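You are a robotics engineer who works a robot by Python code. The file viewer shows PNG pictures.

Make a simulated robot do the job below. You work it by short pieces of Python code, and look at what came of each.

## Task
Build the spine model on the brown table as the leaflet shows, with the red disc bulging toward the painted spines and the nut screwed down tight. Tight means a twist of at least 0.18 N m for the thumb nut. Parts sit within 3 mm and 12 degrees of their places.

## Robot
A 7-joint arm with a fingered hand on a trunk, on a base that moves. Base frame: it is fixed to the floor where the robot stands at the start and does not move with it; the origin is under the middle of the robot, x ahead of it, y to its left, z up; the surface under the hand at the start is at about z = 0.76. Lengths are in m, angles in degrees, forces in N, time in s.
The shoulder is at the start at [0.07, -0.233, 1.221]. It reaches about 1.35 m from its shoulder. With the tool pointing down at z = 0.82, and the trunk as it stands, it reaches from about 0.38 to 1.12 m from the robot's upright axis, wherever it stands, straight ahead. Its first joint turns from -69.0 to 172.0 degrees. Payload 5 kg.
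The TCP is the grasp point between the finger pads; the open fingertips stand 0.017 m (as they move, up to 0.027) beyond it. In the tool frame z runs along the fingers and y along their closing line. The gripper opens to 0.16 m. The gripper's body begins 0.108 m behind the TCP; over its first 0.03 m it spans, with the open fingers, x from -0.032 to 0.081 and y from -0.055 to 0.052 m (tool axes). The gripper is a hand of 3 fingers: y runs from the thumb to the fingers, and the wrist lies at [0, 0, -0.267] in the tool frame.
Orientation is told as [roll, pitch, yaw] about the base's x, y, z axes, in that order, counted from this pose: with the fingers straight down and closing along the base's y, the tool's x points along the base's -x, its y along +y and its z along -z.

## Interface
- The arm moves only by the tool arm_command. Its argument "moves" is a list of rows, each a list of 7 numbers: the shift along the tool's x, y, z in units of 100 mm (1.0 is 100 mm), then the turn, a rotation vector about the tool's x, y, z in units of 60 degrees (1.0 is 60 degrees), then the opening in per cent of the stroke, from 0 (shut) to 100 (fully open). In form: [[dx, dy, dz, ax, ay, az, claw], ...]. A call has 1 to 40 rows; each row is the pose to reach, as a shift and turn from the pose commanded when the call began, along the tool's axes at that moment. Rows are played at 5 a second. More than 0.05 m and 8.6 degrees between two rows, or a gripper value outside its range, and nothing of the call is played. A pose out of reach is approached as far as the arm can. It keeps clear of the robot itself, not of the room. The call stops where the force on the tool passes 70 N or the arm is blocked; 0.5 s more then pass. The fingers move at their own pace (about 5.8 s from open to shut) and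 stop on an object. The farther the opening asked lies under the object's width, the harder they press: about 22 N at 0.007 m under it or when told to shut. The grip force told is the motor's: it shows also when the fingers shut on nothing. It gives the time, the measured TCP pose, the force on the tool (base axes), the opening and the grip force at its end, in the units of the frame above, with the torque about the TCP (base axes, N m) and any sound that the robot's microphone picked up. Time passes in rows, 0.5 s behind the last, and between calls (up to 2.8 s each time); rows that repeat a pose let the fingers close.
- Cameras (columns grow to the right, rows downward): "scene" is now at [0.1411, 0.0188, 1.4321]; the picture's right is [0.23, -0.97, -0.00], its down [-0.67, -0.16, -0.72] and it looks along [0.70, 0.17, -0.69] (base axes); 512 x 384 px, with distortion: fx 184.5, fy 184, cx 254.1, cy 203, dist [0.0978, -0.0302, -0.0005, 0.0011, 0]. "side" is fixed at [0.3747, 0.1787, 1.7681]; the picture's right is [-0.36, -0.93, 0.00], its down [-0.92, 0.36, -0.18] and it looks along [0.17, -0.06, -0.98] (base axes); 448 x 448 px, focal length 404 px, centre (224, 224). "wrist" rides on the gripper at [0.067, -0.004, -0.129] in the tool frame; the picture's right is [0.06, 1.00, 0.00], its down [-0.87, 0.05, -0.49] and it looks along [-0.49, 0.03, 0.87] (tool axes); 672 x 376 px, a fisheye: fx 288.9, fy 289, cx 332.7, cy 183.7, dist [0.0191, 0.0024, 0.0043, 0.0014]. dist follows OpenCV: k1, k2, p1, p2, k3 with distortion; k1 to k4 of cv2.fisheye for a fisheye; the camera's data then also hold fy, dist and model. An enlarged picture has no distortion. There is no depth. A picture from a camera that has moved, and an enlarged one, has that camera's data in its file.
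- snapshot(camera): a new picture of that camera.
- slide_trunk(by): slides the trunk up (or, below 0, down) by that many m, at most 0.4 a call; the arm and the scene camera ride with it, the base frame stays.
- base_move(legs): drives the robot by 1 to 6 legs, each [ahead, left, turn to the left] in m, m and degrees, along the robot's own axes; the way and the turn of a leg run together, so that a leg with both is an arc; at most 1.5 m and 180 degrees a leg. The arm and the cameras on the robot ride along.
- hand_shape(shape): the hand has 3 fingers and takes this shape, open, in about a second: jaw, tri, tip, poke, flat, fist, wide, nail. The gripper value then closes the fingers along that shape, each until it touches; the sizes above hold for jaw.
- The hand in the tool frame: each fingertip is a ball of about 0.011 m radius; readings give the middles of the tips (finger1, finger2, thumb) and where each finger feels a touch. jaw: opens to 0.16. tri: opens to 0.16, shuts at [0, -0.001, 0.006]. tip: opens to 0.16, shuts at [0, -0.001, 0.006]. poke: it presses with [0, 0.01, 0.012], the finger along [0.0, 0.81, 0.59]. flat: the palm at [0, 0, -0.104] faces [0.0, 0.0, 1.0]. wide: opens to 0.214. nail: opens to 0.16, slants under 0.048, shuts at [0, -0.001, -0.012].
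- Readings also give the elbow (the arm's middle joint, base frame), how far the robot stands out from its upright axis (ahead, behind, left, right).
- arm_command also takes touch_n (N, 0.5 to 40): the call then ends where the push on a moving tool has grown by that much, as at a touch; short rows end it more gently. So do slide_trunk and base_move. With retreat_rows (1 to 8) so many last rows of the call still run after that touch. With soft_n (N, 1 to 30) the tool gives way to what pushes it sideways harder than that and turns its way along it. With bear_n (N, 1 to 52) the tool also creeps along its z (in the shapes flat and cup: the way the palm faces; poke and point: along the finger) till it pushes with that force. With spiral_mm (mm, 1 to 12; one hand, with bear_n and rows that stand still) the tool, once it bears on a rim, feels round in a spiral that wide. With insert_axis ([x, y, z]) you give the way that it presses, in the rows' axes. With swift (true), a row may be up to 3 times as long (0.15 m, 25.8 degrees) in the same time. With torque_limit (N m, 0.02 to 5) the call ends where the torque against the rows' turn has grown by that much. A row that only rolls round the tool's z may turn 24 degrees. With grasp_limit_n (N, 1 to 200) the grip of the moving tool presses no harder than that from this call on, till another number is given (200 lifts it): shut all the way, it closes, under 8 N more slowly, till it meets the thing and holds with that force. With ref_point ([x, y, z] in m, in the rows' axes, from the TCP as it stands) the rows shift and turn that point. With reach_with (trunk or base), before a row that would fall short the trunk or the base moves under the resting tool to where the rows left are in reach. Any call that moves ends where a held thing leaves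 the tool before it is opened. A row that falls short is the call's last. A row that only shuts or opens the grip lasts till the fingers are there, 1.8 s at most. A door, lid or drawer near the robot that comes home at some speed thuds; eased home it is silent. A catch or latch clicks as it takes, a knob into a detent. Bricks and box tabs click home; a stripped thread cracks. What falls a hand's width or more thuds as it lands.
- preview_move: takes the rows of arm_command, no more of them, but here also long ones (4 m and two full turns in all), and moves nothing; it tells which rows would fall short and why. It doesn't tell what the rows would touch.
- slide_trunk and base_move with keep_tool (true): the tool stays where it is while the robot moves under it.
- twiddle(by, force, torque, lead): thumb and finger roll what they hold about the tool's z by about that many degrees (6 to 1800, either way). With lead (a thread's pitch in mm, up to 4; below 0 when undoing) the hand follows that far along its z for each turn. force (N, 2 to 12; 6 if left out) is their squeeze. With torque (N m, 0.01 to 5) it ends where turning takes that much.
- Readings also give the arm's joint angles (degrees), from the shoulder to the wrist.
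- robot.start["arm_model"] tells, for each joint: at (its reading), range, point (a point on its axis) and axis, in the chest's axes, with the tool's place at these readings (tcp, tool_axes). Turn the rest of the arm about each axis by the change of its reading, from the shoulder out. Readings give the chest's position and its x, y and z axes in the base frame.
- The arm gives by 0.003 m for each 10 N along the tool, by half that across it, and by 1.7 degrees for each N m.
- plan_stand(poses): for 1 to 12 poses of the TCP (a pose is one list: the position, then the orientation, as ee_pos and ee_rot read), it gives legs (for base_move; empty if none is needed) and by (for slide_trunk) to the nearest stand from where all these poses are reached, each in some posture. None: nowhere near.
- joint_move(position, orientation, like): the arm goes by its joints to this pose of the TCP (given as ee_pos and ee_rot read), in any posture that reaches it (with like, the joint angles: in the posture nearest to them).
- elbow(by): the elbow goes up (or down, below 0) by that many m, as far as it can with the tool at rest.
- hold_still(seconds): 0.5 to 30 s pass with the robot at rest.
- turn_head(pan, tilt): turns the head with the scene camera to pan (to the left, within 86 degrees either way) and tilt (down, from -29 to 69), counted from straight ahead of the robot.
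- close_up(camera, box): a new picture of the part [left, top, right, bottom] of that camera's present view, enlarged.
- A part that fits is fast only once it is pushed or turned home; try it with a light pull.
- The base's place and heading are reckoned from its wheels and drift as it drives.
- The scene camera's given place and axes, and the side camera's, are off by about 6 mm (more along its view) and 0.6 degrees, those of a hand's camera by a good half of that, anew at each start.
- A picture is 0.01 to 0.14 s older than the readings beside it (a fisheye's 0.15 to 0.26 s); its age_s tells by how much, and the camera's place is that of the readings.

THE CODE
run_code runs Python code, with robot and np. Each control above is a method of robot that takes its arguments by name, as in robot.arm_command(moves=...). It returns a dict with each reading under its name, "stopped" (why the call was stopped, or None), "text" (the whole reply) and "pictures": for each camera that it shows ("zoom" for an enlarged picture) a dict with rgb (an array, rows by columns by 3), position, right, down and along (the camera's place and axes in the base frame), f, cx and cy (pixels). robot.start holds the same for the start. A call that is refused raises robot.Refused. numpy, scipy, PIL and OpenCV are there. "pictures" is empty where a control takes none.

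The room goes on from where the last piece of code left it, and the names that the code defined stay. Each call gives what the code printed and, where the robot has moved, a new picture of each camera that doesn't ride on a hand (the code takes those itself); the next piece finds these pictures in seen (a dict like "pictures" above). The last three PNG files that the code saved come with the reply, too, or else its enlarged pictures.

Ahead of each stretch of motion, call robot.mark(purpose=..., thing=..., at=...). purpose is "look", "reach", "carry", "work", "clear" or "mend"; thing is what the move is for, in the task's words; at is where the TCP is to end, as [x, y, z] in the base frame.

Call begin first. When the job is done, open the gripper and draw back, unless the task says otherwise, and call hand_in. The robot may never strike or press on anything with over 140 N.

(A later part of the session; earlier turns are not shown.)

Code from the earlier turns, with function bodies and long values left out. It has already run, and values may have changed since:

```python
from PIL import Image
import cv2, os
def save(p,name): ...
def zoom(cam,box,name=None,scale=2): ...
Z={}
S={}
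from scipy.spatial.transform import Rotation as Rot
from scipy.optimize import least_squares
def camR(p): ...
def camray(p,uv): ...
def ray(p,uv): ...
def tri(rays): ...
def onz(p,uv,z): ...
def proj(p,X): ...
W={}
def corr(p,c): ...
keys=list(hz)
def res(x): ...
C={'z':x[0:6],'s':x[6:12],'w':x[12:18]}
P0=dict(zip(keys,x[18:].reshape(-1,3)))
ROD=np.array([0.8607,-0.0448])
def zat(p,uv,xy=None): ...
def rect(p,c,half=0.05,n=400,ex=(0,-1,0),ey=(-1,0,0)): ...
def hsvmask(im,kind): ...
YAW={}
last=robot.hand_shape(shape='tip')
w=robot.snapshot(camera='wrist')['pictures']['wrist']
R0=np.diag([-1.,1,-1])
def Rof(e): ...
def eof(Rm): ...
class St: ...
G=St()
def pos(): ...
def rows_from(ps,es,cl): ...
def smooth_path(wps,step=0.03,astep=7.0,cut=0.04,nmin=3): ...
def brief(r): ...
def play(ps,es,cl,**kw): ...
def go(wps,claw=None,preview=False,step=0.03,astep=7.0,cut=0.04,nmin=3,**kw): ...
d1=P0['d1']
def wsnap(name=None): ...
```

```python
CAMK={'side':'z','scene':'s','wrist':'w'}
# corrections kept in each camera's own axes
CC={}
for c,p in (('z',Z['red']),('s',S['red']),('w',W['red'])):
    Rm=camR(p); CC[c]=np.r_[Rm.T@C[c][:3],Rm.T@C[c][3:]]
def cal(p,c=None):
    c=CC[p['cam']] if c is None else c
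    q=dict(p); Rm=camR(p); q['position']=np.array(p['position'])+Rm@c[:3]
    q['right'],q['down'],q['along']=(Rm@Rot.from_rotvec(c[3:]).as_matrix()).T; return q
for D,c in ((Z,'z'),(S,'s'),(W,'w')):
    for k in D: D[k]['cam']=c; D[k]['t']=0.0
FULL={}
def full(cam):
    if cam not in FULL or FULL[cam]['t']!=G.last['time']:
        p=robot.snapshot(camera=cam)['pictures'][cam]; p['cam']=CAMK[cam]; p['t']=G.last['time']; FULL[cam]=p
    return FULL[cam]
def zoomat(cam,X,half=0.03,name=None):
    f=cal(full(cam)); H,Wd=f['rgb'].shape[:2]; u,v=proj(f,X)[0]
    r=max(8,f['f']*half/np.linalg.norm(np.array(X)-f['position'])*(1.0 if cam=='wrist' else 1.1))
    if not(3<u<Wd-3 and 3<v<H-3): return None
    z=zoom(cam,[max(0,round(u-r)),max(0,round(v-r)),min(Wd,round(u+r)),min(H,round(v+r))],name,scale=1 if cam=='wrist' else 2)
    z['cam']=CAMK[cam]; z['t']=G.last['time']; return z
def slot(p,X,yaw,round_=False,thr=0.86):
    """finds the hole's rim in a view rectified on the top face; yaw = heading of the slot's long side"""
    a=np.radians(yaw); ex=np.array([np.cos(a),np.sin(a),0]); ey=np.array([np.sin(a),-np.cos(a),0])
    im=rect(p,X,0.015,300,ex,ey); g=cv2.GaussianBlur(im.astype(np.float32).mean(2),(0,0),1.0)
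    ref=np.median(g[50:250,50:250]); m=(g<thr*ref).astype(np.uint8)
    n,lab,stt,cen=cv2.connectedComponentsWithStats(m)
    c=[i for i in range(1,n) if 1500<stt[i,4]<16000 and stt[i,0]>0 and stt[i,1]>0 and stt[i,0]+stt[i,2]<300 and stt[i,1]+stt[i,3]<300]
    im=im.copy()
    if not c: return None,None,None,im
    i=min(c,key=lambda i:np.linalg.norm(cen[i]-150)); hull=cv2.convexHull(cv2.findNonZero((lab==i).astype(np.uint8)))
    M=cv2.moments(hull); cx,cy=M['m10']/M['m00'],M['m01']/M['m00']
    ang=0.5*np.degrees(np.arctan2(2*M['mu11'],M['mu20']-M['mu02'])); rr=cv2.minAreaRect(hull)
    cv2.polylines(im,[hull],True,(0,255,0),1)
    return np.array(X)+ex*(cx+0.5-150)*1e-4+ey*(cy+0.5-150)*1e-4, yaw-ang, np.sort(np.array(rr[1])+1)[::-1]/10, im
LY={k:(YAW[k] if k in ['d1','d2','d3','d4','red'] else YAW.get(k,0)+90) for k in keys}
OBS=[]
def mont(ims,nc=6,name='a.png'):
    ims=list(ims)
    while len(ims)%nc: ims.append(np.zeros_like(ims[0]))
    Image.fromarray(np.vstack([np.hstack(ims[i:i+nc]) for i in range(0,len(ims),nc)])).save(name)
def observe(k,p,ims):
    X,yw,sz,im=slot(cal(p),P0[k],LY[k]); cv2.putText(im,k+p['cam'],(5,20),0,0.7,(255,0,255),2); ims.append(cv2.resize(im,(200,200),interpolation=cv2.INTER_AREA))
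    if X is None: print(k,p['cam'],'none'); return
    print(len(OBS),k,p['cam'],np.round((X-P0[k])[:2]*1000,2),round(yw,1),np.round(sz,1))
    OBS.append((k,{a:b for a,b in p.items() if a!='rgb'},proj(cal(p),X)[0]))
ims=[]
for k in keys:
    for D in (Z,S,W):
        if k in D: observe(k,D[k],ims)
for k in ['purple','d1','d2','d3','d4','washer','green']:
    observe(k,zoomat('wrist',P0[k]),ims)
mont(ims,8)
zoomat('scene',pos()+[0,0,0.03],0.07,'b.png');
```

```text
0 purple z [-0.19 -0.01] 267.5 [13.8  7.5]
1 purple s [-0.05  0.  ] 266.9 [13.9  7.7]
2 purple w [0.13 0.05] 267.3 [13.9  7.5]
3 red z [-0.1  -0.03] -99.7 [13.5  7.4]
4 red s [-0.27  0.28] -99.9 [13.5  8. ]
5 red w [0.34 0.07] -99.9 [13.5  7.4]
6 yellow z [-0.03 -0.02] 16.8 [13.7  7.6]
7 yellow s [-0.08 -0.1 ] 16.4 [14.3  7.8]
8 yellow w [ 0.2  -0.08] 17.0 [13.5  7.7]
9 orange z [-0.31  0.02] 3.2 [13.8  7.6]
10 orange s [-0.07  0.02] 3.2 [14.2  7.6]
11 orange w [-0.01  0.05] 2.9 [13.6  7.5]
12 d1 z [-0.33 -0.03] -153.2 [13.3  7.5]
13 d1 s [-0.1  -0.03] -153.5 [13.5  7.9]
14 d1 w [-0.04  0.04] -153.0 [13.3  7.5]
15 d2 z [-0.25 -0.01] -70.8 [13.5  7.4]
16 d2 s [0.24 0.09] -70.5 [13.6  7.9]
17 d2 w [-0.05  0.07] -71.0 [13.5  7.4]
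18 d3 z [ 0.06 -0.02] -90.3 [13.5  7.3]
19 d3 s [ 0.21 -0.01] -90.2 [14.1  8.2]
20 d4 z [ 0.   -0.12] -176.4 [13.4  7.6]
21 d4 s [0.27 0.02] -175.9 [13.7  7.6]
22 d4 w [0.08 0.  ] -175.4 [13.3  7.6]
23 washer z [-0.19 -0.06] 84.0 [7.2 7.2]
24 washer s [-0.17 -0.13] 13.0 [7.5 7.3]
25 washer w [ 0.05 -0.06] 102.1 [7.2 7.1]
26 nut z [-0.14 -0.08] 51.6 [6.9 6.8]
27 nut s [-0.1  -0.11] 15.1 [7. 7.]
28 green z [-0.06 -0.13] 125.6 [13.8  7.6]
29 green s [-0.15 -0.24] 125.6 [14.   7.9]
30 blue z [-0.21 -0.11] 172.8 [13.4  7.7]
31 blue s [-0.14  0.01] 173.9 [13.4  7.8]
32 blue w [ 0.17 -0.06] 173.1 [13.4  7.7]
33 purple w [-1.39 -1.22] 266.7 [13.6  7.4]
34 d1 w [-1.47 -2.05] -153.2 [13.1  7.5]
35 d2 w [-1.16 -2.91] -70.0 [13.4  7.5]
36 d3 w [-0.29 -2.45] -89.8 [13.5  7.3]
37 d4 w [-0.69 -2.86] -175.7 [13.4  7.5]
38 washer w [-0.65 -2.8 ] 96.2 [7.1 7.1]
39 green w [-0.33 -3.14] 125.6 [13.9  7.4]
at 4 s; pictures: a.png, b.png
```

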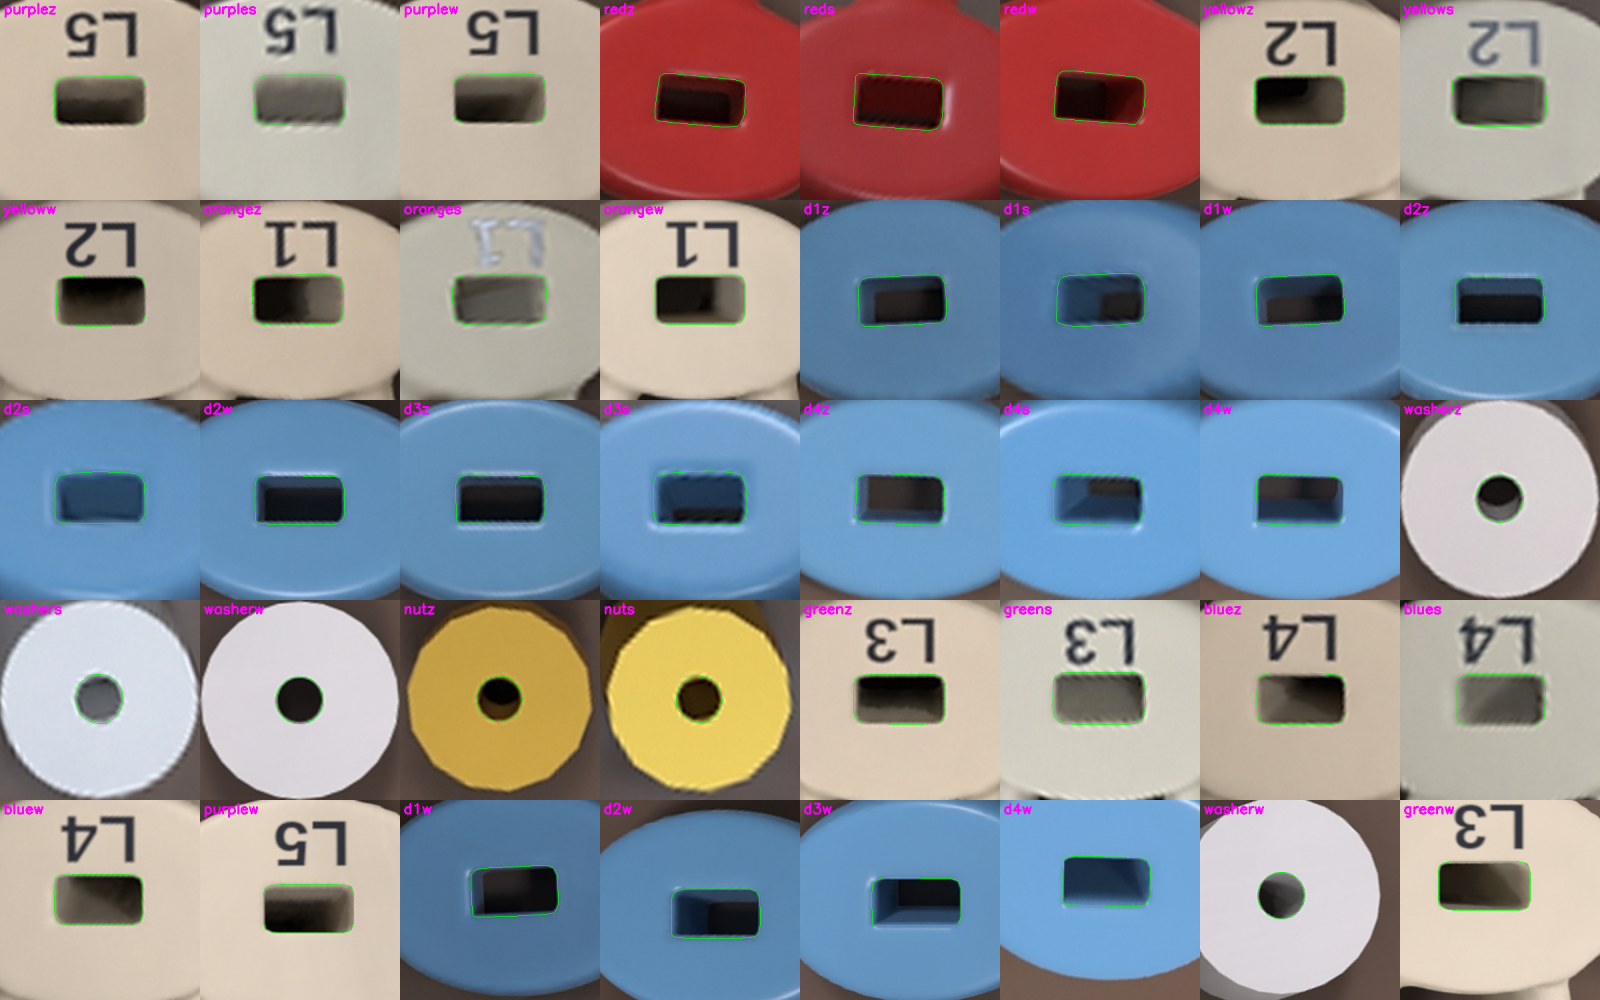

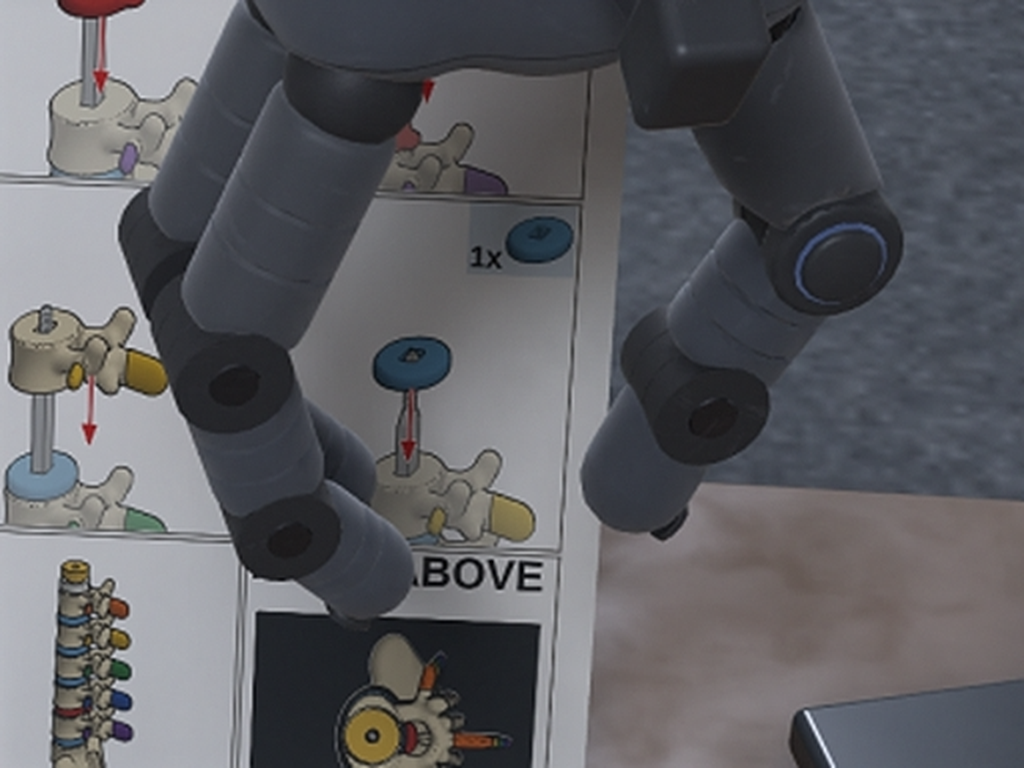

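```python
ims=[]
for k in ['purple','red','d1','d4','blue','nut','washer']:
    observe(k,zoomat('scene',P0[k]),ims)
LY.update(purple=267.2,red=-99.8,yellow=16.8,orange=3.1,d1=26.8,d2=-70.7,d3=-90.1,d4=4.2,green=125.6,blue=173.2)
VC={}
def bundle(sp=0.0005,sr=0.1,verbose=True):
    global CC
    ks=sorted({o[0] for o in OBS}); views=sorted({(o[1]['cam'],o[1]['t']) for o in OBS if o[1]['cam']!='z'})
    cams=['z','s','w']
    O=np.array([o[1]['position'] for o in OBS]); RR=np.array([camR(o[1]) for o in OBS]); Dc=np.array([camray(o[1],o[2]) for o in OBS])
    ci=np.array([cams.index(o[1]['cam']) for o in OBS]); ki=np.array([ks.index(o[0]) for o in OBS])
    vi=np.array([views.index((o[1]['cam'],o[1]['t'])) if o[1]['cam']!='z' else len(views) for o in OBS])
    sig=np.where(ci==1,0.0002,0.00012)[:,None]
    def un(x): return x[:18].reshape(3,6),x[18:18+6*len(views)].reshape(-1,6),x[18+6*len(views):].reshape(-1,3)
    def res(x):
        c,v,P=un(x); t=c[ci]+np.vstack([v,np.zeros(6)])[vi]
        o=O+np.einsum('nij,nj->ni',RR,t[:,:3]); d=np.einsum('nij,nj->ni',RR,Rot.from_rotvec(t[:,3:]).apply(Dc))
        r=[(np.cross(P[ki]-o,d)/sig).ravel()]
        s=np.array([1,1,0.55])[:,None]*np.r_[0.004,0.004,0.007,[np.radians(0.4)]*3]
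        r+=[(c/s).ravel(),(v/np.r_[[sp]*3,[np.radians(sr)]*3]).ravel()]
        for grp in (['d1','d2','d3','d4','red'],['purple','blue','green','yellow','orange']):
            zs=P[[ks.index(k) for k in grp],2]; r.append((zs-zs.mean())/0.0002)
        return np.concatenate(r)
    x0=np.r_[np.concatenate([CC[c] for c in cams]),np.zeros(6*len(views)),np.concatenate([P0[k] for k in ks])]
    s=least_squares(res,x0,x_scale=0.001,loss='soft_l1',f_scale=2.5); c,v,P=un(s.x)
    cov=np.linalg.inv(s.jac.T@s.jac); sc,_,sP=un(np.sqrt(np.diag(cov)))
    for i,n in enumerate(cams):
        CC[n]=c[i]; print(n,np.round(c[i][:3]*1000,1),np.round(np.degrees(c[i][3:]),2),'+-',np.round(sc[i][:3]*1000,1),np.round(np.degrees(sc[i][3:]),2))
    for n,a in zip(views,v):
        VC[n]=a
        if verbose: print(n,np.round(a[:3]*1000,2),np.round(np.degrees(a[3:]),2))
    for k,X,e in zip(ks,P,sP):
        P0[k]=X
        if verbose: print(k,X,np.round(e*1000,1))
    print('cost',s.cost,len(OBS))
bundle()
print(full('scene')['position'],full('scene')['along'],full('wrist')['position'])
zoomat('wrist',pos()+[0,0,-0.005],0.05,'b.png');
```

```text
40 purple s [-0.22  0.06] 267.5 [13.8  7.8]
41 red s [-0.44  0.34] -100.5 [13.4  8. ]
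42 d1 s [-0.31  0.03] -154.0 [13.5  7.8]
43 d4 s [0.14 0.01] -175.8 [13.6  7.7]
44 blue s [-0.26  0.02] 173.2 [13.5  7.8]
45 nut s [-0.28 -0.05] 38.6 [7. 7.]
46 washer s [-0.34 -0.1 ] 17.7 [7.5 7.3]
z [ 2.5 -0.9 -4.4] [-0.1  -0.1  -0.15] +- [2.3 2.4 3.7] [0.13 0.12 0.16]
s [-0.5  0.8 -1. ] [-0.06  0.26 -0.43] +- [2.2 2.2 3.4] [0.11 0.14 0.13]
w [-1.1  0.   1.4] [-0.07 -0.32  0.07] +- [1.5 1.6 2.6] [0.11 0.11 0.15]
('s', 0.0) [-0.03  0.02  0.  ] [-0.    0.01 -0.01]
('s', 4.3) [ 0.02 -0.01 -0.01] [ 0.    0.01 -0.01]
('w', 0.0) [ 0.01 -0.28  0.12] [0.03 0.01 0.03]
('w', 4.3) [-0.06  0.29 -0.1 ] [-0.05 -0.06 -0.02]
blue [0.6768 0.3839 0.7903] [1.7 1.7 3. ]
d1 [0.7353 0.079  0.7732] [1.6 1.7 3.1]
d2 [0.672  0.2917 0.7732] [1.6 1.6 3.1]
d3 [0.548  0.2055 0.7732] [1.7 1.6 3. ]
d4 [0.5354 0.4118 0.7732] [1.9 1.8 3.1]
green [0.5366 0.292  0.7904] [1.8 1.6 3. ]
nut [0.5391 0.1452 0.7788] [1.7 1.6 3.1]
orange [0.7097 0.178  0.7903] [1.5 1.6 3. ]
purple [ 0.7384 -0.0678  0.7903] [1.7 2.  3. ]
red [ 0.5814 -0.1168  0.7732] [1.9 2.1 3.1]
washer [0.6047 0.2091 0.7746] [1.6 1.6 3. ]
yellow [0.6166 0.0803 0.7903] [1.6 1.7 3. ]
cost 5.37092865400038 47
[0.1413 0.0179 1.4317] [ 0.7029  0.1713 -0.6903] [0.6689 0.0604 1.0991]
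at 4 s; pictures: b.png
```

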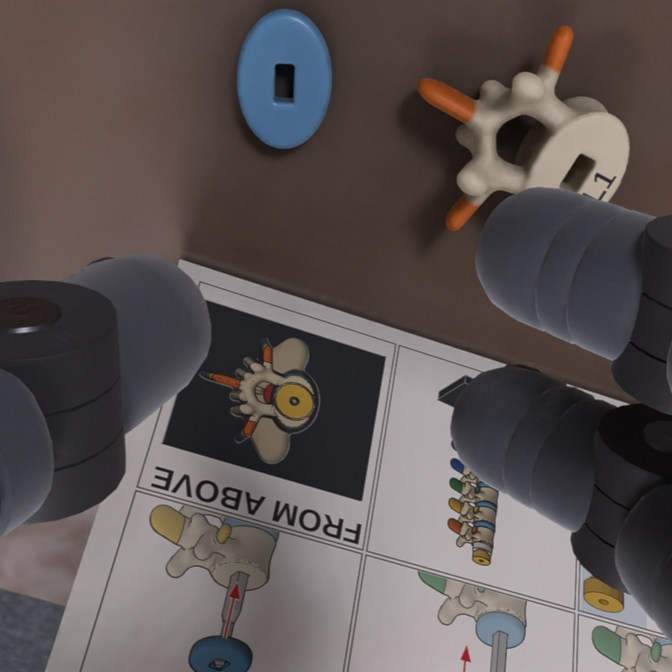

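```python
d1=P0['d1']
def tipsw(r=None):
    r=G.last if r is None else r
    return np.array(r['ee_pos'])+np.array(r['fingertips'])@Rof(r['ee_rot']).T
print((Rof([2.8,0,26.8])@np.array(G.last['fingertips']).T).T)
go([([d1[0],d1[1],0.87],[2.8,0,26.8]),([d1[0],d1[1],0.822],[2.8,0,26.8])],25)
ims=[]
for k in ['d1','purple','orange','yellow','washer','d3','green']:
    z=zoomat('wrist',P0[k])
    if z is not None: observe(k,z,ims)
mont(ims,7,'c.png')
wz=zoomat('wrist',pos()+[0,0,-0.015],0.05,'b.png'); sz=zoomat('scene',pos()+[0,0,-0.015],0.06,'a.png')
```

```text
[[-0.0279  0.0201 -0.006 ]
 [-0.0001  0.034  -0.0057]
 [ 0.0137 -0.0282 -0.0057]]
t 6.3 pos [0.7327, 0.0779, 0.8239] rot [2.6, 0.2, 26.8] F [-0.8, -0.1, 0.0] T [0.03, 0.01, 0.0] w 0.0396 grip 0.1 stopped None
    {'fingertips': [[0.0145, 0.0314, 0.007], [-0.015, 0.0309, 0.0066], [0.0005, -0.0316, 0.0042]], 'joint angles': [107.8, 10.1, -119.8, 98.3, -59.3, 14.8, 60.6], "joints allow a turn about the tool's z of": [120.0, -240.0], 'trunk travel left (down, up)': [-0.611, 0.329]}
47 d1 w [ 1.17 -2.02] 27.4 [13.2  7.5]
48 purple w [ 0.88 -0.9 ] 266.9 [13.9  7.5]
orange w none
49 washer w [ 2.44 -2.92] 96.1 [7.1 7.1]
50 d3 w [ 2.87 -2.75] -89.5 [13.5  7.2]
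51 green w [ 3.16 -3.58] 125.3 [13.9  7.6]
at 7 s; pictures: scene, side, c.png, b.png, a.png
```

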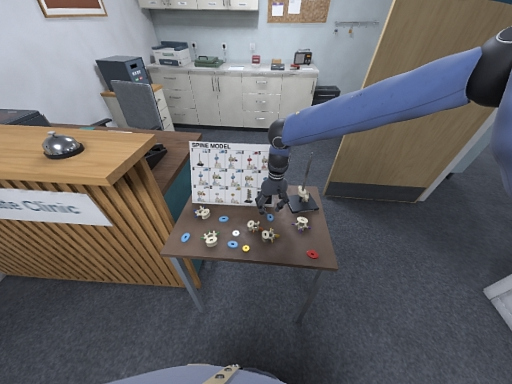

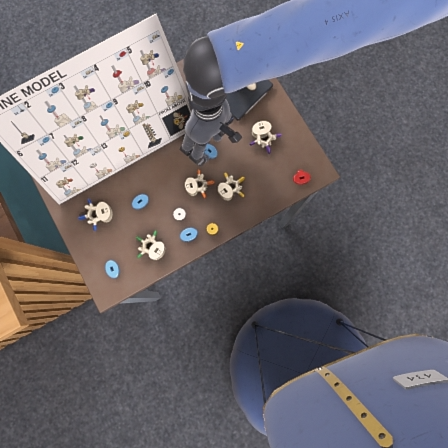

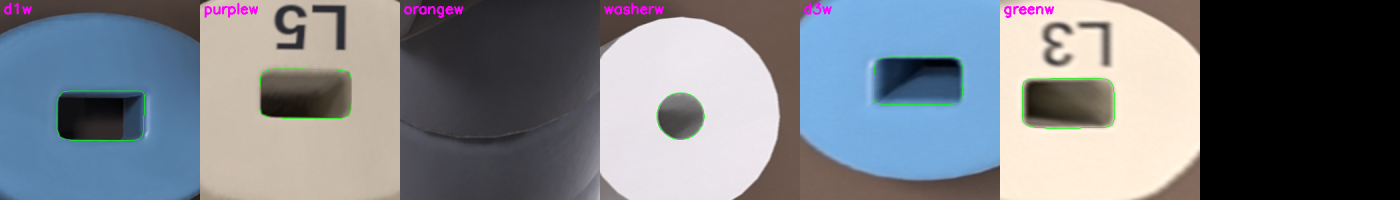

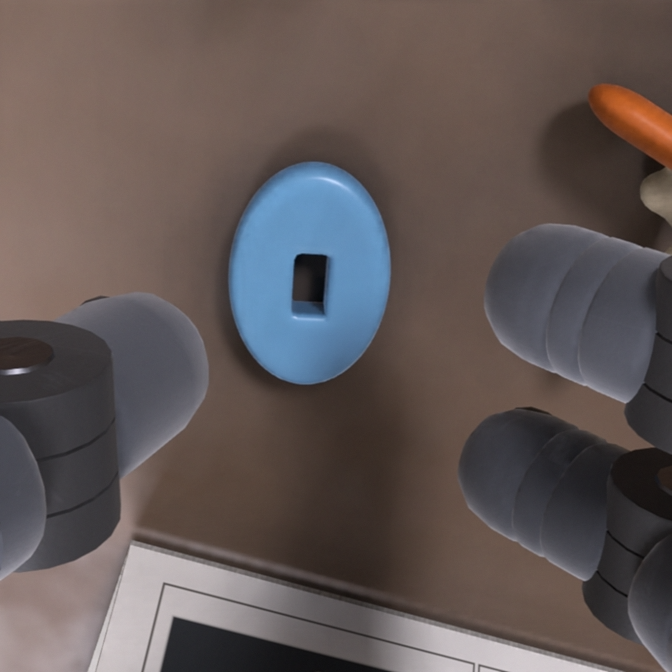

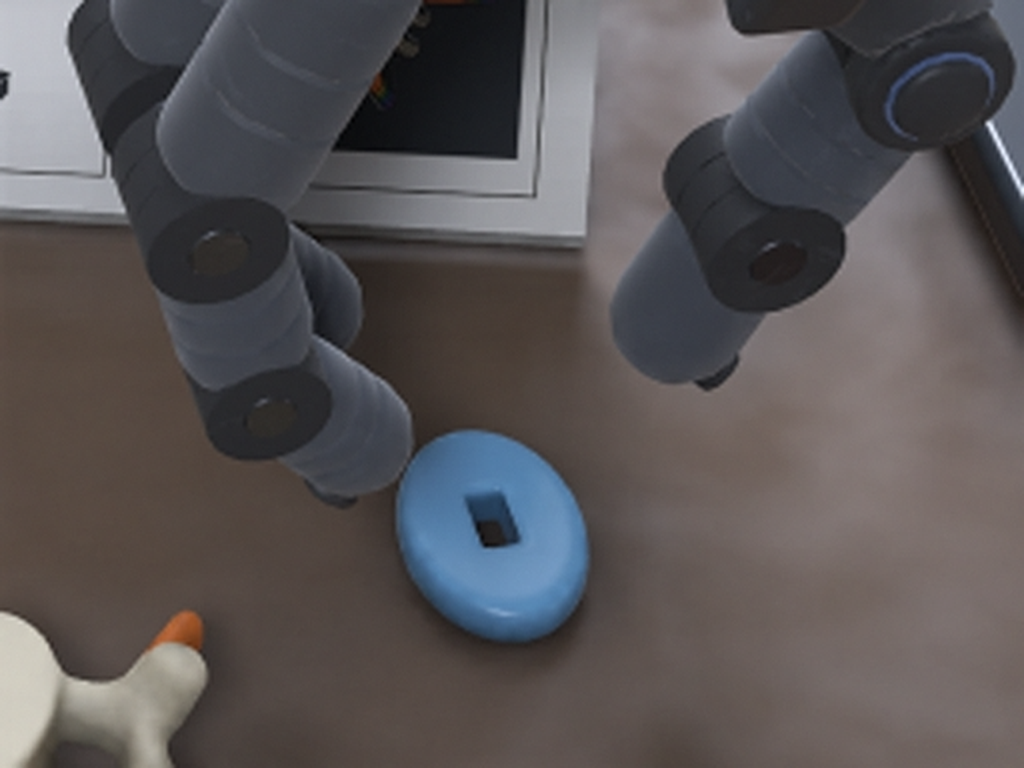

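```python
print(G.last['text'])
za=zoom('side',[165,150,255,240],'a.png'); za['cam']='z'; za['t']=G.last['time']
sa=zoom('scene',[228,205,288,250],'b.png'); sa['cam']='s'; sa['t']=G.last['time']
wsnap('c.png');
```

```text
time: 6.3
ee_pos: [0.7327, 0.0779, 0.8239]
ee_rot: [2.6, 0.2, 26.8]
wrist_force: [-0.8, -0.1, 0.0]
ft_torque: [0.03, 0.01, 0.0]
width: 0.0396
grip_force: 0.1
shape: tip
fingertips: [[0.0145, 0.0314, 0.007], [-0.015, 0.0309, 0.0066], [0.0005, -0.0316, 0.0042]]
joint angles: [107.8, 10.1, -119.8, 98.3, -59.3, 14.8, 60.6]
elbow: [0.6082, -0.3003, 1.374]
joints allow a turn about the tool's z of: [120.0, -240.0]
trunk travel left (down, up): [-0.611, 0.329]
robot x, y, heading: [-0.0002, 0.0009, -0.1]
stands out: [0.787, 0.28, 0.28, 0.385]
chest position: [0.0063, -0.0023, 1.2202]
chest axes: [[1.0, -0.0001, -0.0052], [0.0001, 1.0, 0.0019], [0.0052, -0.0019, 1.0]]
head pan, tilt: [13.5, 43.4]
at 7 s; pictures: a.png, b.png, c.png
```

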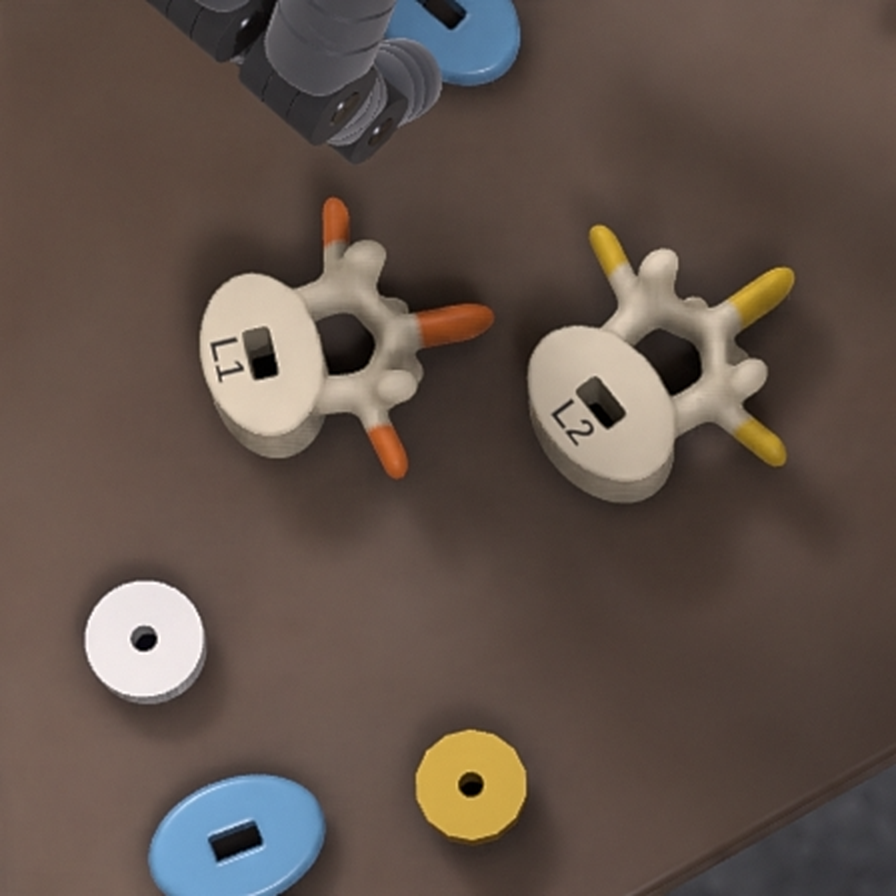

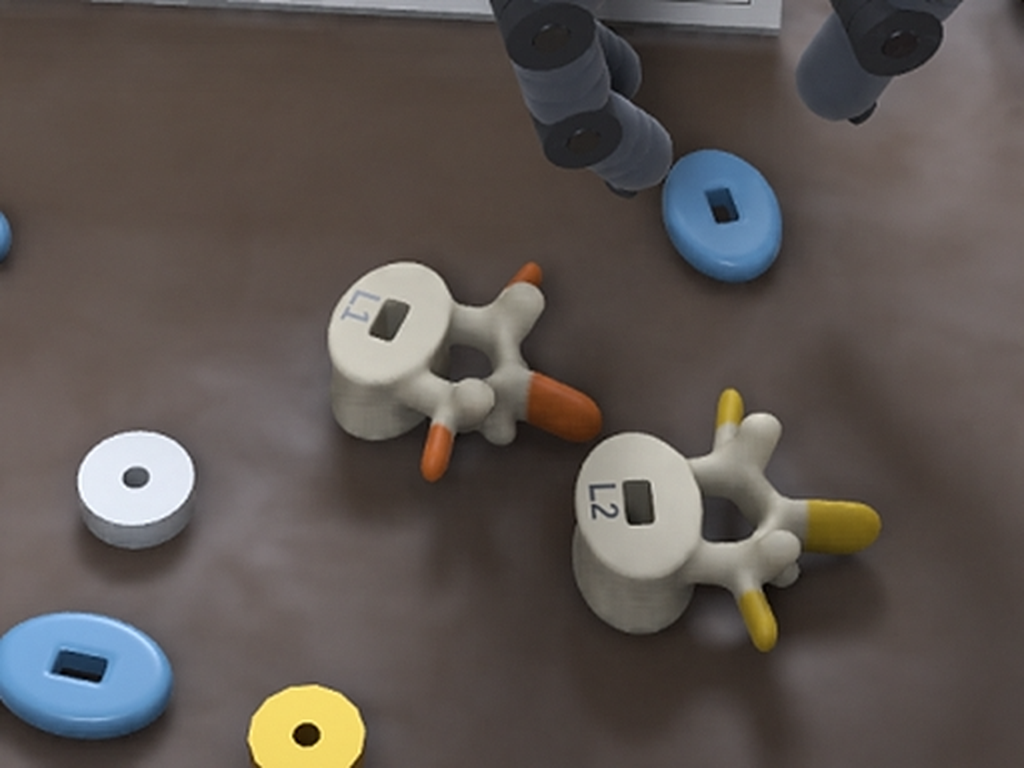

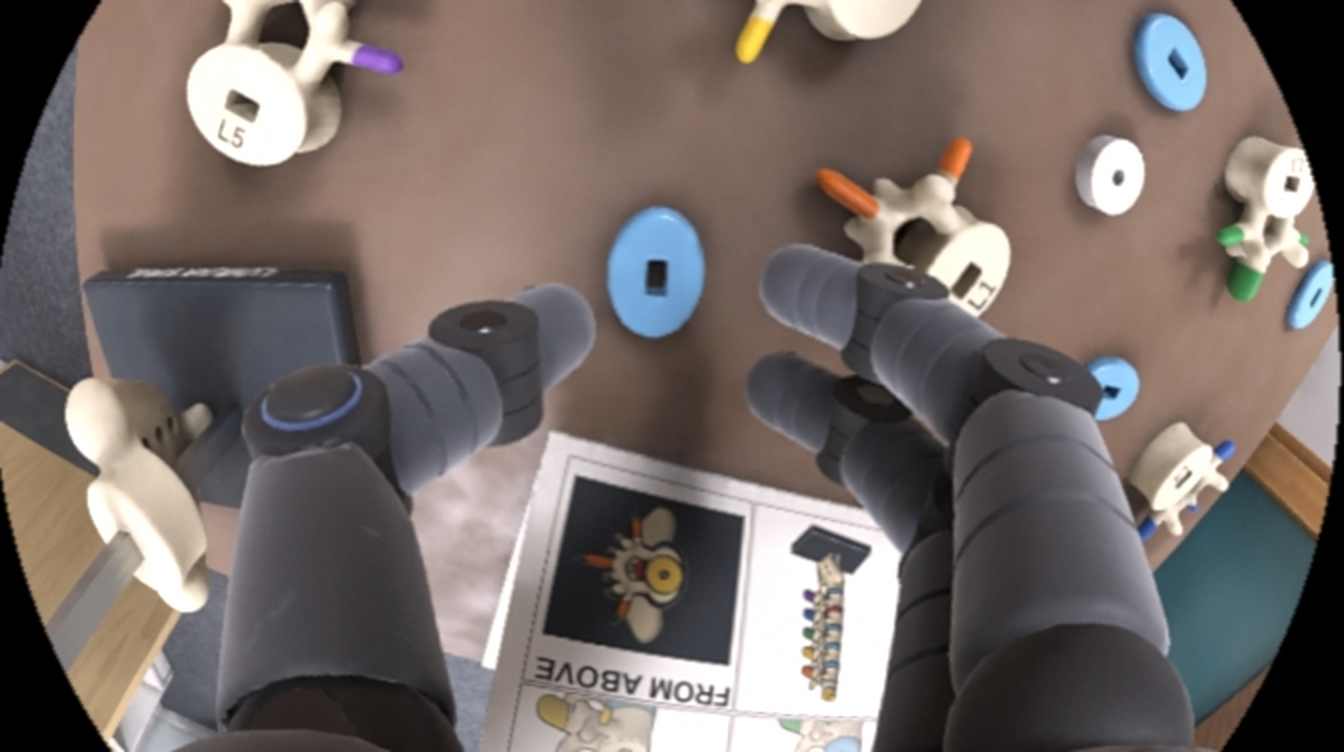

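```python
P0['orange_new']=onz(cal(za),(260/2,353/2),P0['orange'][2])
bundle()
# fingertip balls in the wrist zoom
def ballray(p,pts):
    D=np.array([ray(p,q)[1] for q in pts]); a=np.linalg.lstsq(D,np.ones(len(D)),rcond=None)[0]; n=np.linalg.norm(a)
    return a/n, np.sqrt(1-1/n**2)
def radial_edges(im,c,r,angs,w=12):
    lab=cv2.GaussianBlur(cv2.cvtColor(im,cv2.COLOR_RGB2LAB).astype(np.float32),(0,0),1.0)*np.array([1,2,2],np.float32); out=[]
    for a in np.radians(angs):
        t=np.arange(r-w,r+w,0.25); xs=(c[0]+t*np.cos(a)-0.5).astype(np.float32); ys=(c[1]+t*np.sin(a)-0.5).astype(np.float32)
        v=cv2.remap(lab,xs[None],ys[None],cv2.INTER_LINEAR)[0]; g=np.linalg.norm(v[8:]-v[:-8],axis=1); i=np.argmax(g)+4
        out.append((xs[i]+0.5,ys[i]+0.5))
    return np.array(out)
p=cal(wz); Rt=Rof(G.last['ee_rot'])
for nm,c,r,angs,T in [('f1',(555,296),71,np.arange(125,270,5),[0.0149,0.0308,0.007]),('f2',(520,470),61,np.arange(135,270,5),[-0.0149,0.0305,0.007]),('th',(143,358),65,np.arange(-95,45,5),[0.0002,-0.0316,0.0042])]:
    e=radial_edges(wz['rgb'],c,r,angs); d,s=ballray(p,e); o=Rt.T@(p['position']-pos()); dt=Rt.T@d
    t=(T[2]-o[2])/dt[2]; print(nm,(o+dt*t)*1000,'radius',s*t*1000)
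print(o)
```

```text
z [ 2.2 -0.2 -6. ] [-0.06 -0.09 -0.16] +- [2.2 2.4 3.2] [0.12 0.11 0.15]
s [-0.5  2.  -2.1] [-0.06  0.27 -0.45] +- [2.1 2.2 2.9] [0.11 0.14 0.13]
w [-0.8 -0.2  2.7] [-0.1  -0.31  0.03] +- [1.4 1.6 2.6] [0.1  0.1  0.14]
('s', 0.0) [-0.03  0.03 -0.  ] [-0.    0.01 -0.01]
('s', 4.3) [ 0.02  0.   -0.01] [ 0.    0.01 -0.01]
('w', 0.0) [ 0.08 -0.2   0.03] [ 0.02 -0.01  0.06]
('w', 4.3) [-0.88  0.27  0.22] [-0.06 -0.12 -0.01]
('w', 6.3) [ 0.69 -0.08 -0.21] [ 0.02  0.07 -0.04]
blue [0.6779 0.3851 0.7872] [1.6 1.5 2.7]
d1 [0.7368 0.0787 0.7699] [1.5 1.5 2.7]
d2 [0.6732 0.2924 0.77  ] [1.5 1.4 2.7]
d3 [0.5485 0.2058 0.7699] [1.5 1.5 2.7]
d4 [0.5358 0.4131 0.7699] [1.7 1.6 2.7]
green [0.5371 0.2926 0.7873] [1.6 1.5 2.7]
nut [0.5396 0.1452 0.7755] [1.5 1.5 2.7]
orange [0.711  0.1782 0.7872] [1.4 1.4 2.7]
purple [ 0.74   -0.0688  0.7872] [1.6 1.7 2.7]
red [ 0.5822 -0.1181  0.77  ] [1.7 1.8 2.7]
washer [0.6055 0.2094 0.7714] [1.5 1.5 2.7]
yellow [0.6175 0.0801 0.7872] [1.5 1.5 2.7]
cost 9.164781344190368 52
f1 [14.1818 31.6544  7.    ] radius 10.549239702725837
f2 [-16.5476  31.6547   7.    ] radius 10.416744379654883
th [ -0.6308 -31.1864   4.2   ] radius 11.828918600614257
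[ 0.0643 -0.005  -0.1264]
at 7 s; pictures: none, as the robot has not moved
```

```python
p=cal(wz); X,yw,sz_,im=slot(p,P0['d1'],26.8); print(X,yw)
def toolpt(X): return Rof(G.last['ee_rot']).T@(np.array(X)-pos())
e=[2.0,0,27.0]
tgt=X-Rof(e)@np.array([-0.001,0.002,0.010]); print(tgt)
p0=pos(); zs=[0.815,0.805,0.797,0.791,0.787,0.784,0.782,0.780,0.778,0.776,0.774,0.772]
ps=[np.r_[p0[:2]+(tgt[:2]-p0[:2])*min(1,(i+1)/2),z] for i,z in enumerate(zs)]
play(ps,[e]*len(ps),25,touch_n=2.5); print(G.last['text'])
wz=zoomat('wrist',pos()+[0,0,-0.010],0.045,'b.png'); sz=zoomat('scene',pos()+[0,0,-0.005],0.05,'a.png')
```

```text
[0.7373 0.078  0.7699] 26.37626844736784
[0.7375 0.0755 0.7798]
t 9.6 pos [0.738, 0.0753, 0.7797] rot [2.0, -0.3, 26.9] F [-0.4, -0.5, 1.5] T [-0.05, -0.01, 0.01] w 0.0396 grip 0.1 stopped stopped in row 10: the force on the tool changed by as much as was asked; the commanded pose now lies on the row's line, as far along as the tool got
    {'fingertips': [[0.0145, 0.0314, 0.007], [-0.015, 0.0309, 0.0066], [0.0005, -0.0316, 0.0042]], 'touch': [None, None, [0.0024, -0.0352, 0.0182]], 'joint angles': [105.1, 9.3, -121.7, 96.9, -57.7, 12.0, 59.9], "joints allow a turn about the tool's z of": [120.0, -240.0], 'trunk travel left (down, up)': [-0.611, 0.329], 'stopped in row 10': "the force on the tool changed by as much as was asked; the commanded pose now lies on the row's line, as far along as the tool got"}
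time: 9.6
ee_pos: [0.738, 0.0753, 0.7797]
ee_rot: [2.0, -0.3, 26.9]
wrist_force: [-0.4, -0.5, 1.5]
ft_torque: [-0.05, -0.01, 0.01]
width: 0.0396
grip_force: 0.1
shape: tip
fingertips: [[0.0145, 0.0314, 0.007], [-0.015, 0.0309, 0.0066], [0.0005, -0.0316, 0.0042]]
touch: [-, -, [0.0024, -0.0352, 0.0182]]
joint angles: [105.1, 9.3, -121.7, 96.9, -57.7, 12.0, 59.9]
elbow: [0.6164, -0.292, 1.3484]
joints allow a turn about the tool's z of: [120.0, -240.0]
trunk travel left (down, up): [-0.611, 0.329]
robot x, y, heading: [-0.0002, 0.0009, -0.1]
stands out: [0.789, 0.28, 0.28, 0.379]
chest position: [0.0062, -0.002, 1.2189]
chest axes: [[1.0, 0.0, -0.0051], [0.0, 1.0, 0.0019], [0.0051, -0.0019, 1.0]]
head pan, tilt: [13.5, 43.4]
stopped in row 10: the force on the tool changed by as much as was asked; the commanded pose now lies on the row's line, as far along as the tool got
at 10 s; pictures: scene, side, b.png, a.png
```

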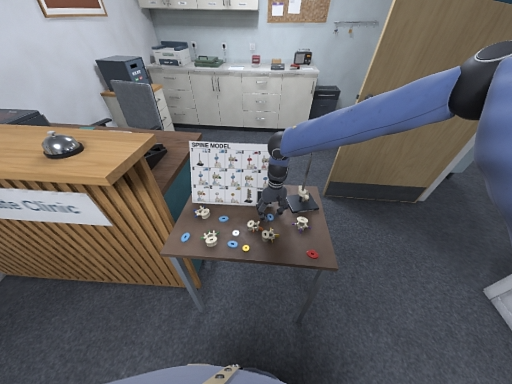

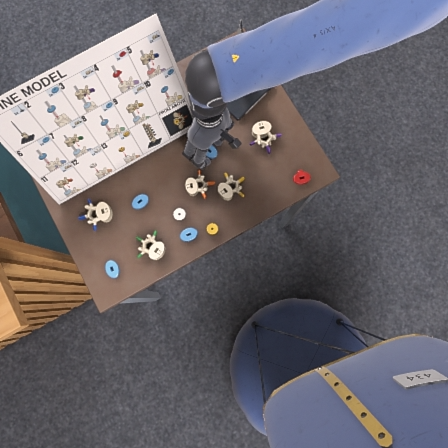

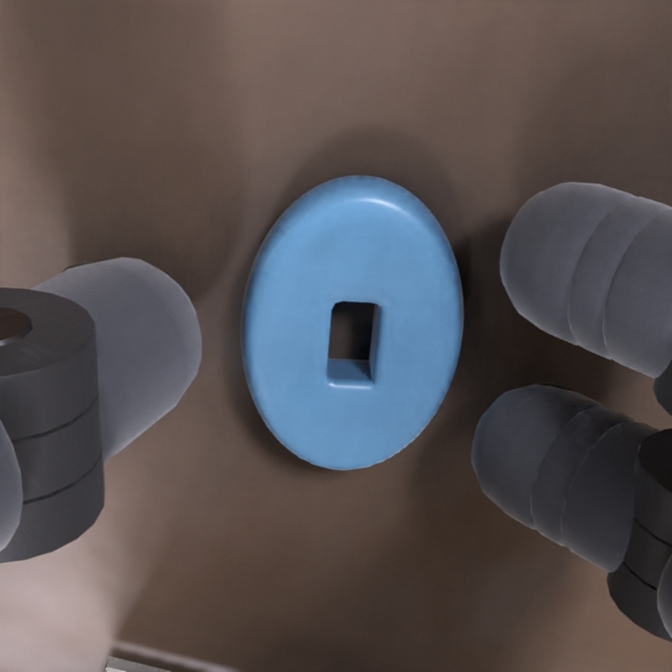

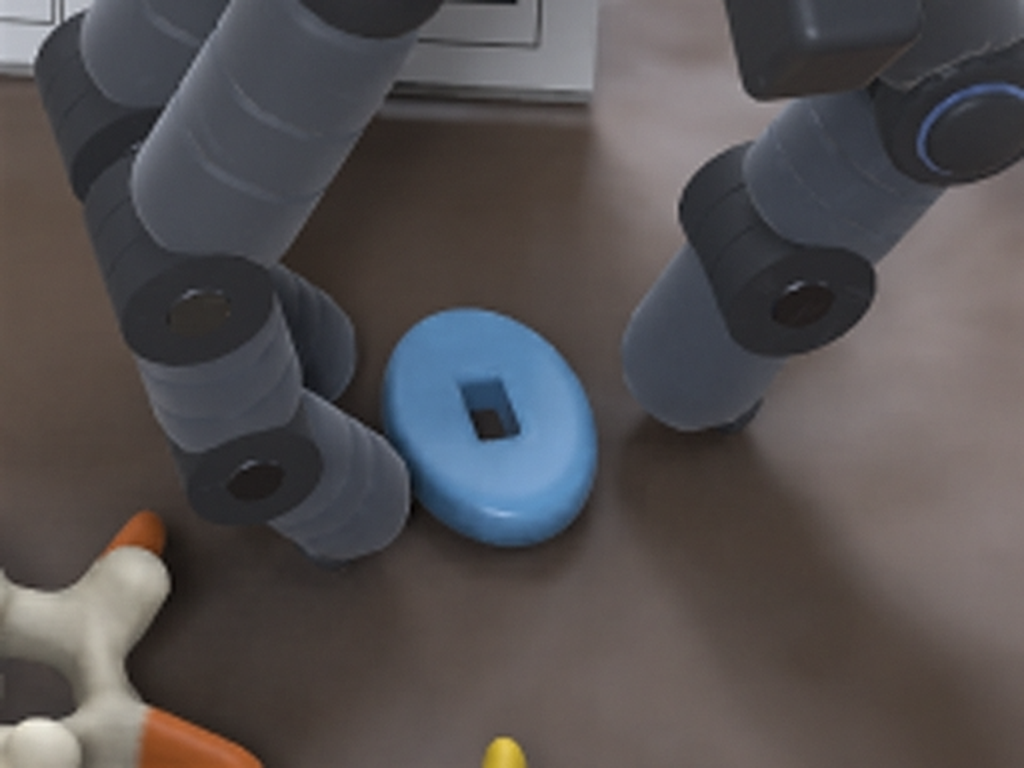

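```python
def grip(c,n=3,**kw):
    r=robot.arm_command(moves=[[0,0,0,0,0,0,c]]*n,**kw); G.last=r; G.claw=c; brief(r); return r
grip(0,2,grasp_limit_n=6)
wz=zoomat('wrist',pos()+[0,0,-0.010],0.045,'b.png'); sz=zoomat('scene',pos()+[0,0,-0.005],0.05,'a.png')
```

```text
t 10.9 pos [0.7382, 0.0758, 0.78] rot [2.0, -0.3, 26.9] F [0.9, -0.4, 1.1] T [0.01, -0.04, 0.01] w 0.0237 grip 4.9 stopped None
    {'mean force': [0.05, -0.16, 1.11], 'fingertips': [[0.0152, 0.0206, 0.0059], [-0.0155, 0.021, 0.0063], [0.0003, -0.0235, 0.0047]], 'touch': [[0.0125, 0.0143, 0.0108], [-0.0124, 0.0139, 0.0112], [0.0004, -0.0152, 0.0105]], 'joint angles': [105.1, 9.3, -121.7, 96.8, -57.6, 12.1, 59.9], "joints allow a turn about the tool's z of": [120.0, -240.0], 'trunk travel left (down, up)': [-0.611, 0.329]}
at 11 s; pictures: scene, side, b.png, a.png
```

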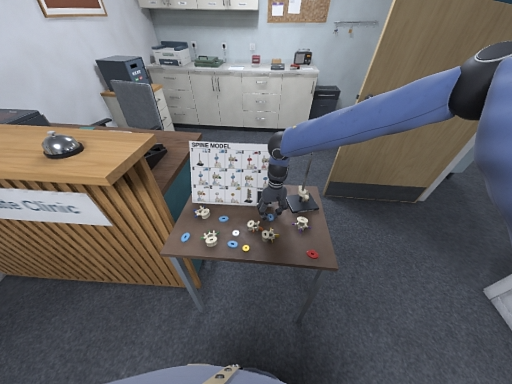

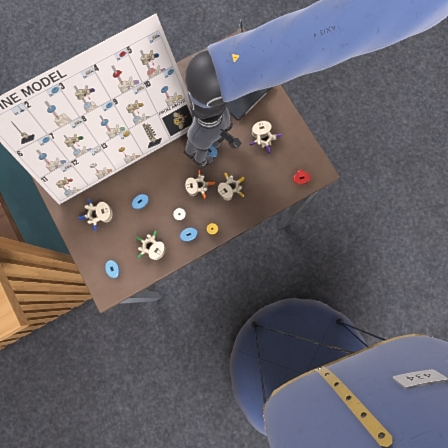

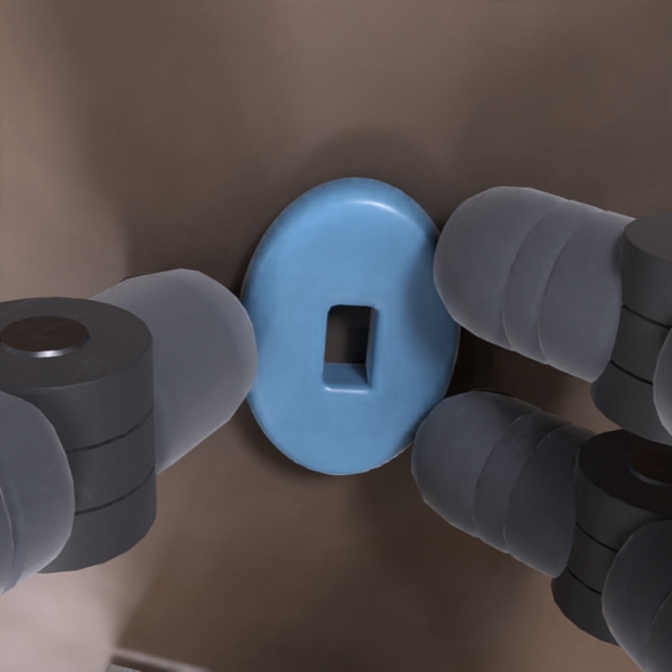

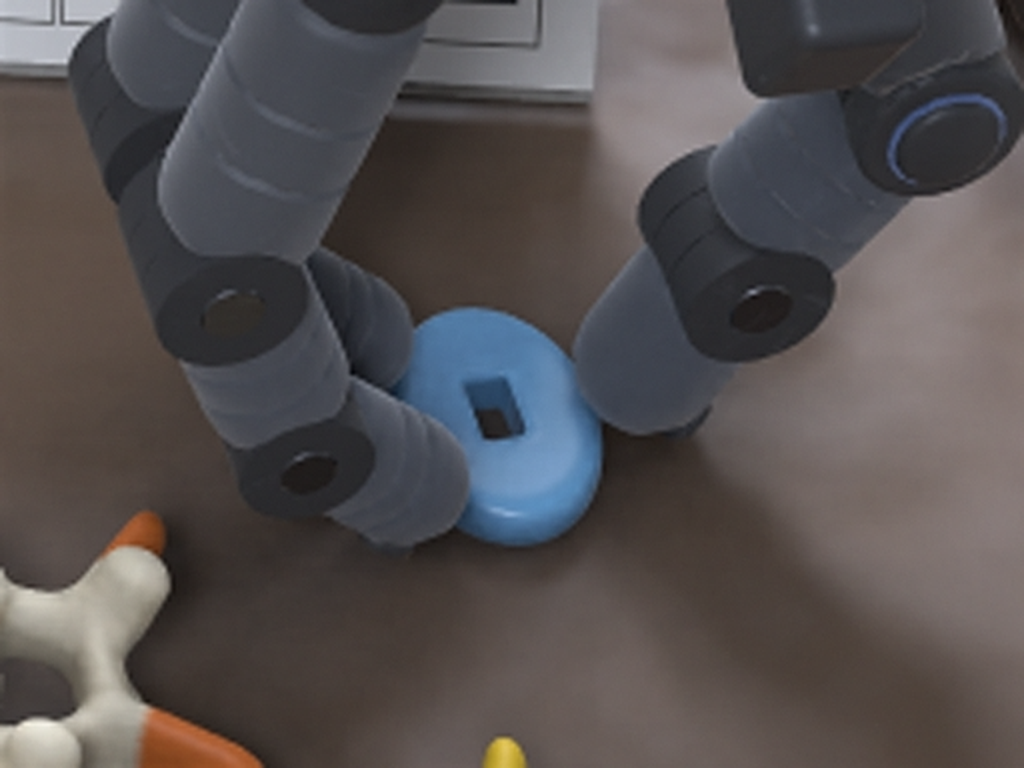

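```python
X,yw,sz_,im=slot(cal(wz),np.r_[P0['d1'][:2],0.7695],26.8); print(X,yw,toolpt(X)); wz_grasp=wz; r_grasp=G.last
robot.mark(purpose='carry',thing='blue disc',at=[0.865,-0.049,0.96])
p0=pos(); play([p0+[0,0,d] for d in (0.003,0.008,0.015,0.022)],[G.e]*4,0)
wz=zoomat('wrist',pos()+[0,0,-0.010],0.045,'b.png'); sz=zoomat('scene',pos()+[0,0,-0.005],0.05,'a.png')
```

```text
[0.7374 0.078  0.7695] 27.865429685766003 [-0.0002  0.002   0.0106]
t 11.9 pos [0.7378, 0.0763, 0.7967] rot [2.2, -0.4, 26.9] F [-0.6, 0.0, -0.2] T [0.01, 0.04, -0.02] w 0.0111 grip 0.1 stopped stopped in row 4: the held thing left the tool; the commanded pose is now the measured one
    {'fingertips': [[0.015, 0.0159, 0.0056], [-0.0155, 0.0154, 0.0063], [0.0001, -0.0176, 0.005]], 'joint angles': [106.1, 9.7, -120.9, 97.2, -58.4, 12.9, 60.0], "joints allow a turn about the tool's z of": [120.0, -240.0], 'trunk travel left (down, up)': [-0.61, 0.33], 'stopped in row 4': 'the held thing left the tool; the commanded pose is now the measured one'}
at 12 s; pictures: scene, side, b.png, a.png
```

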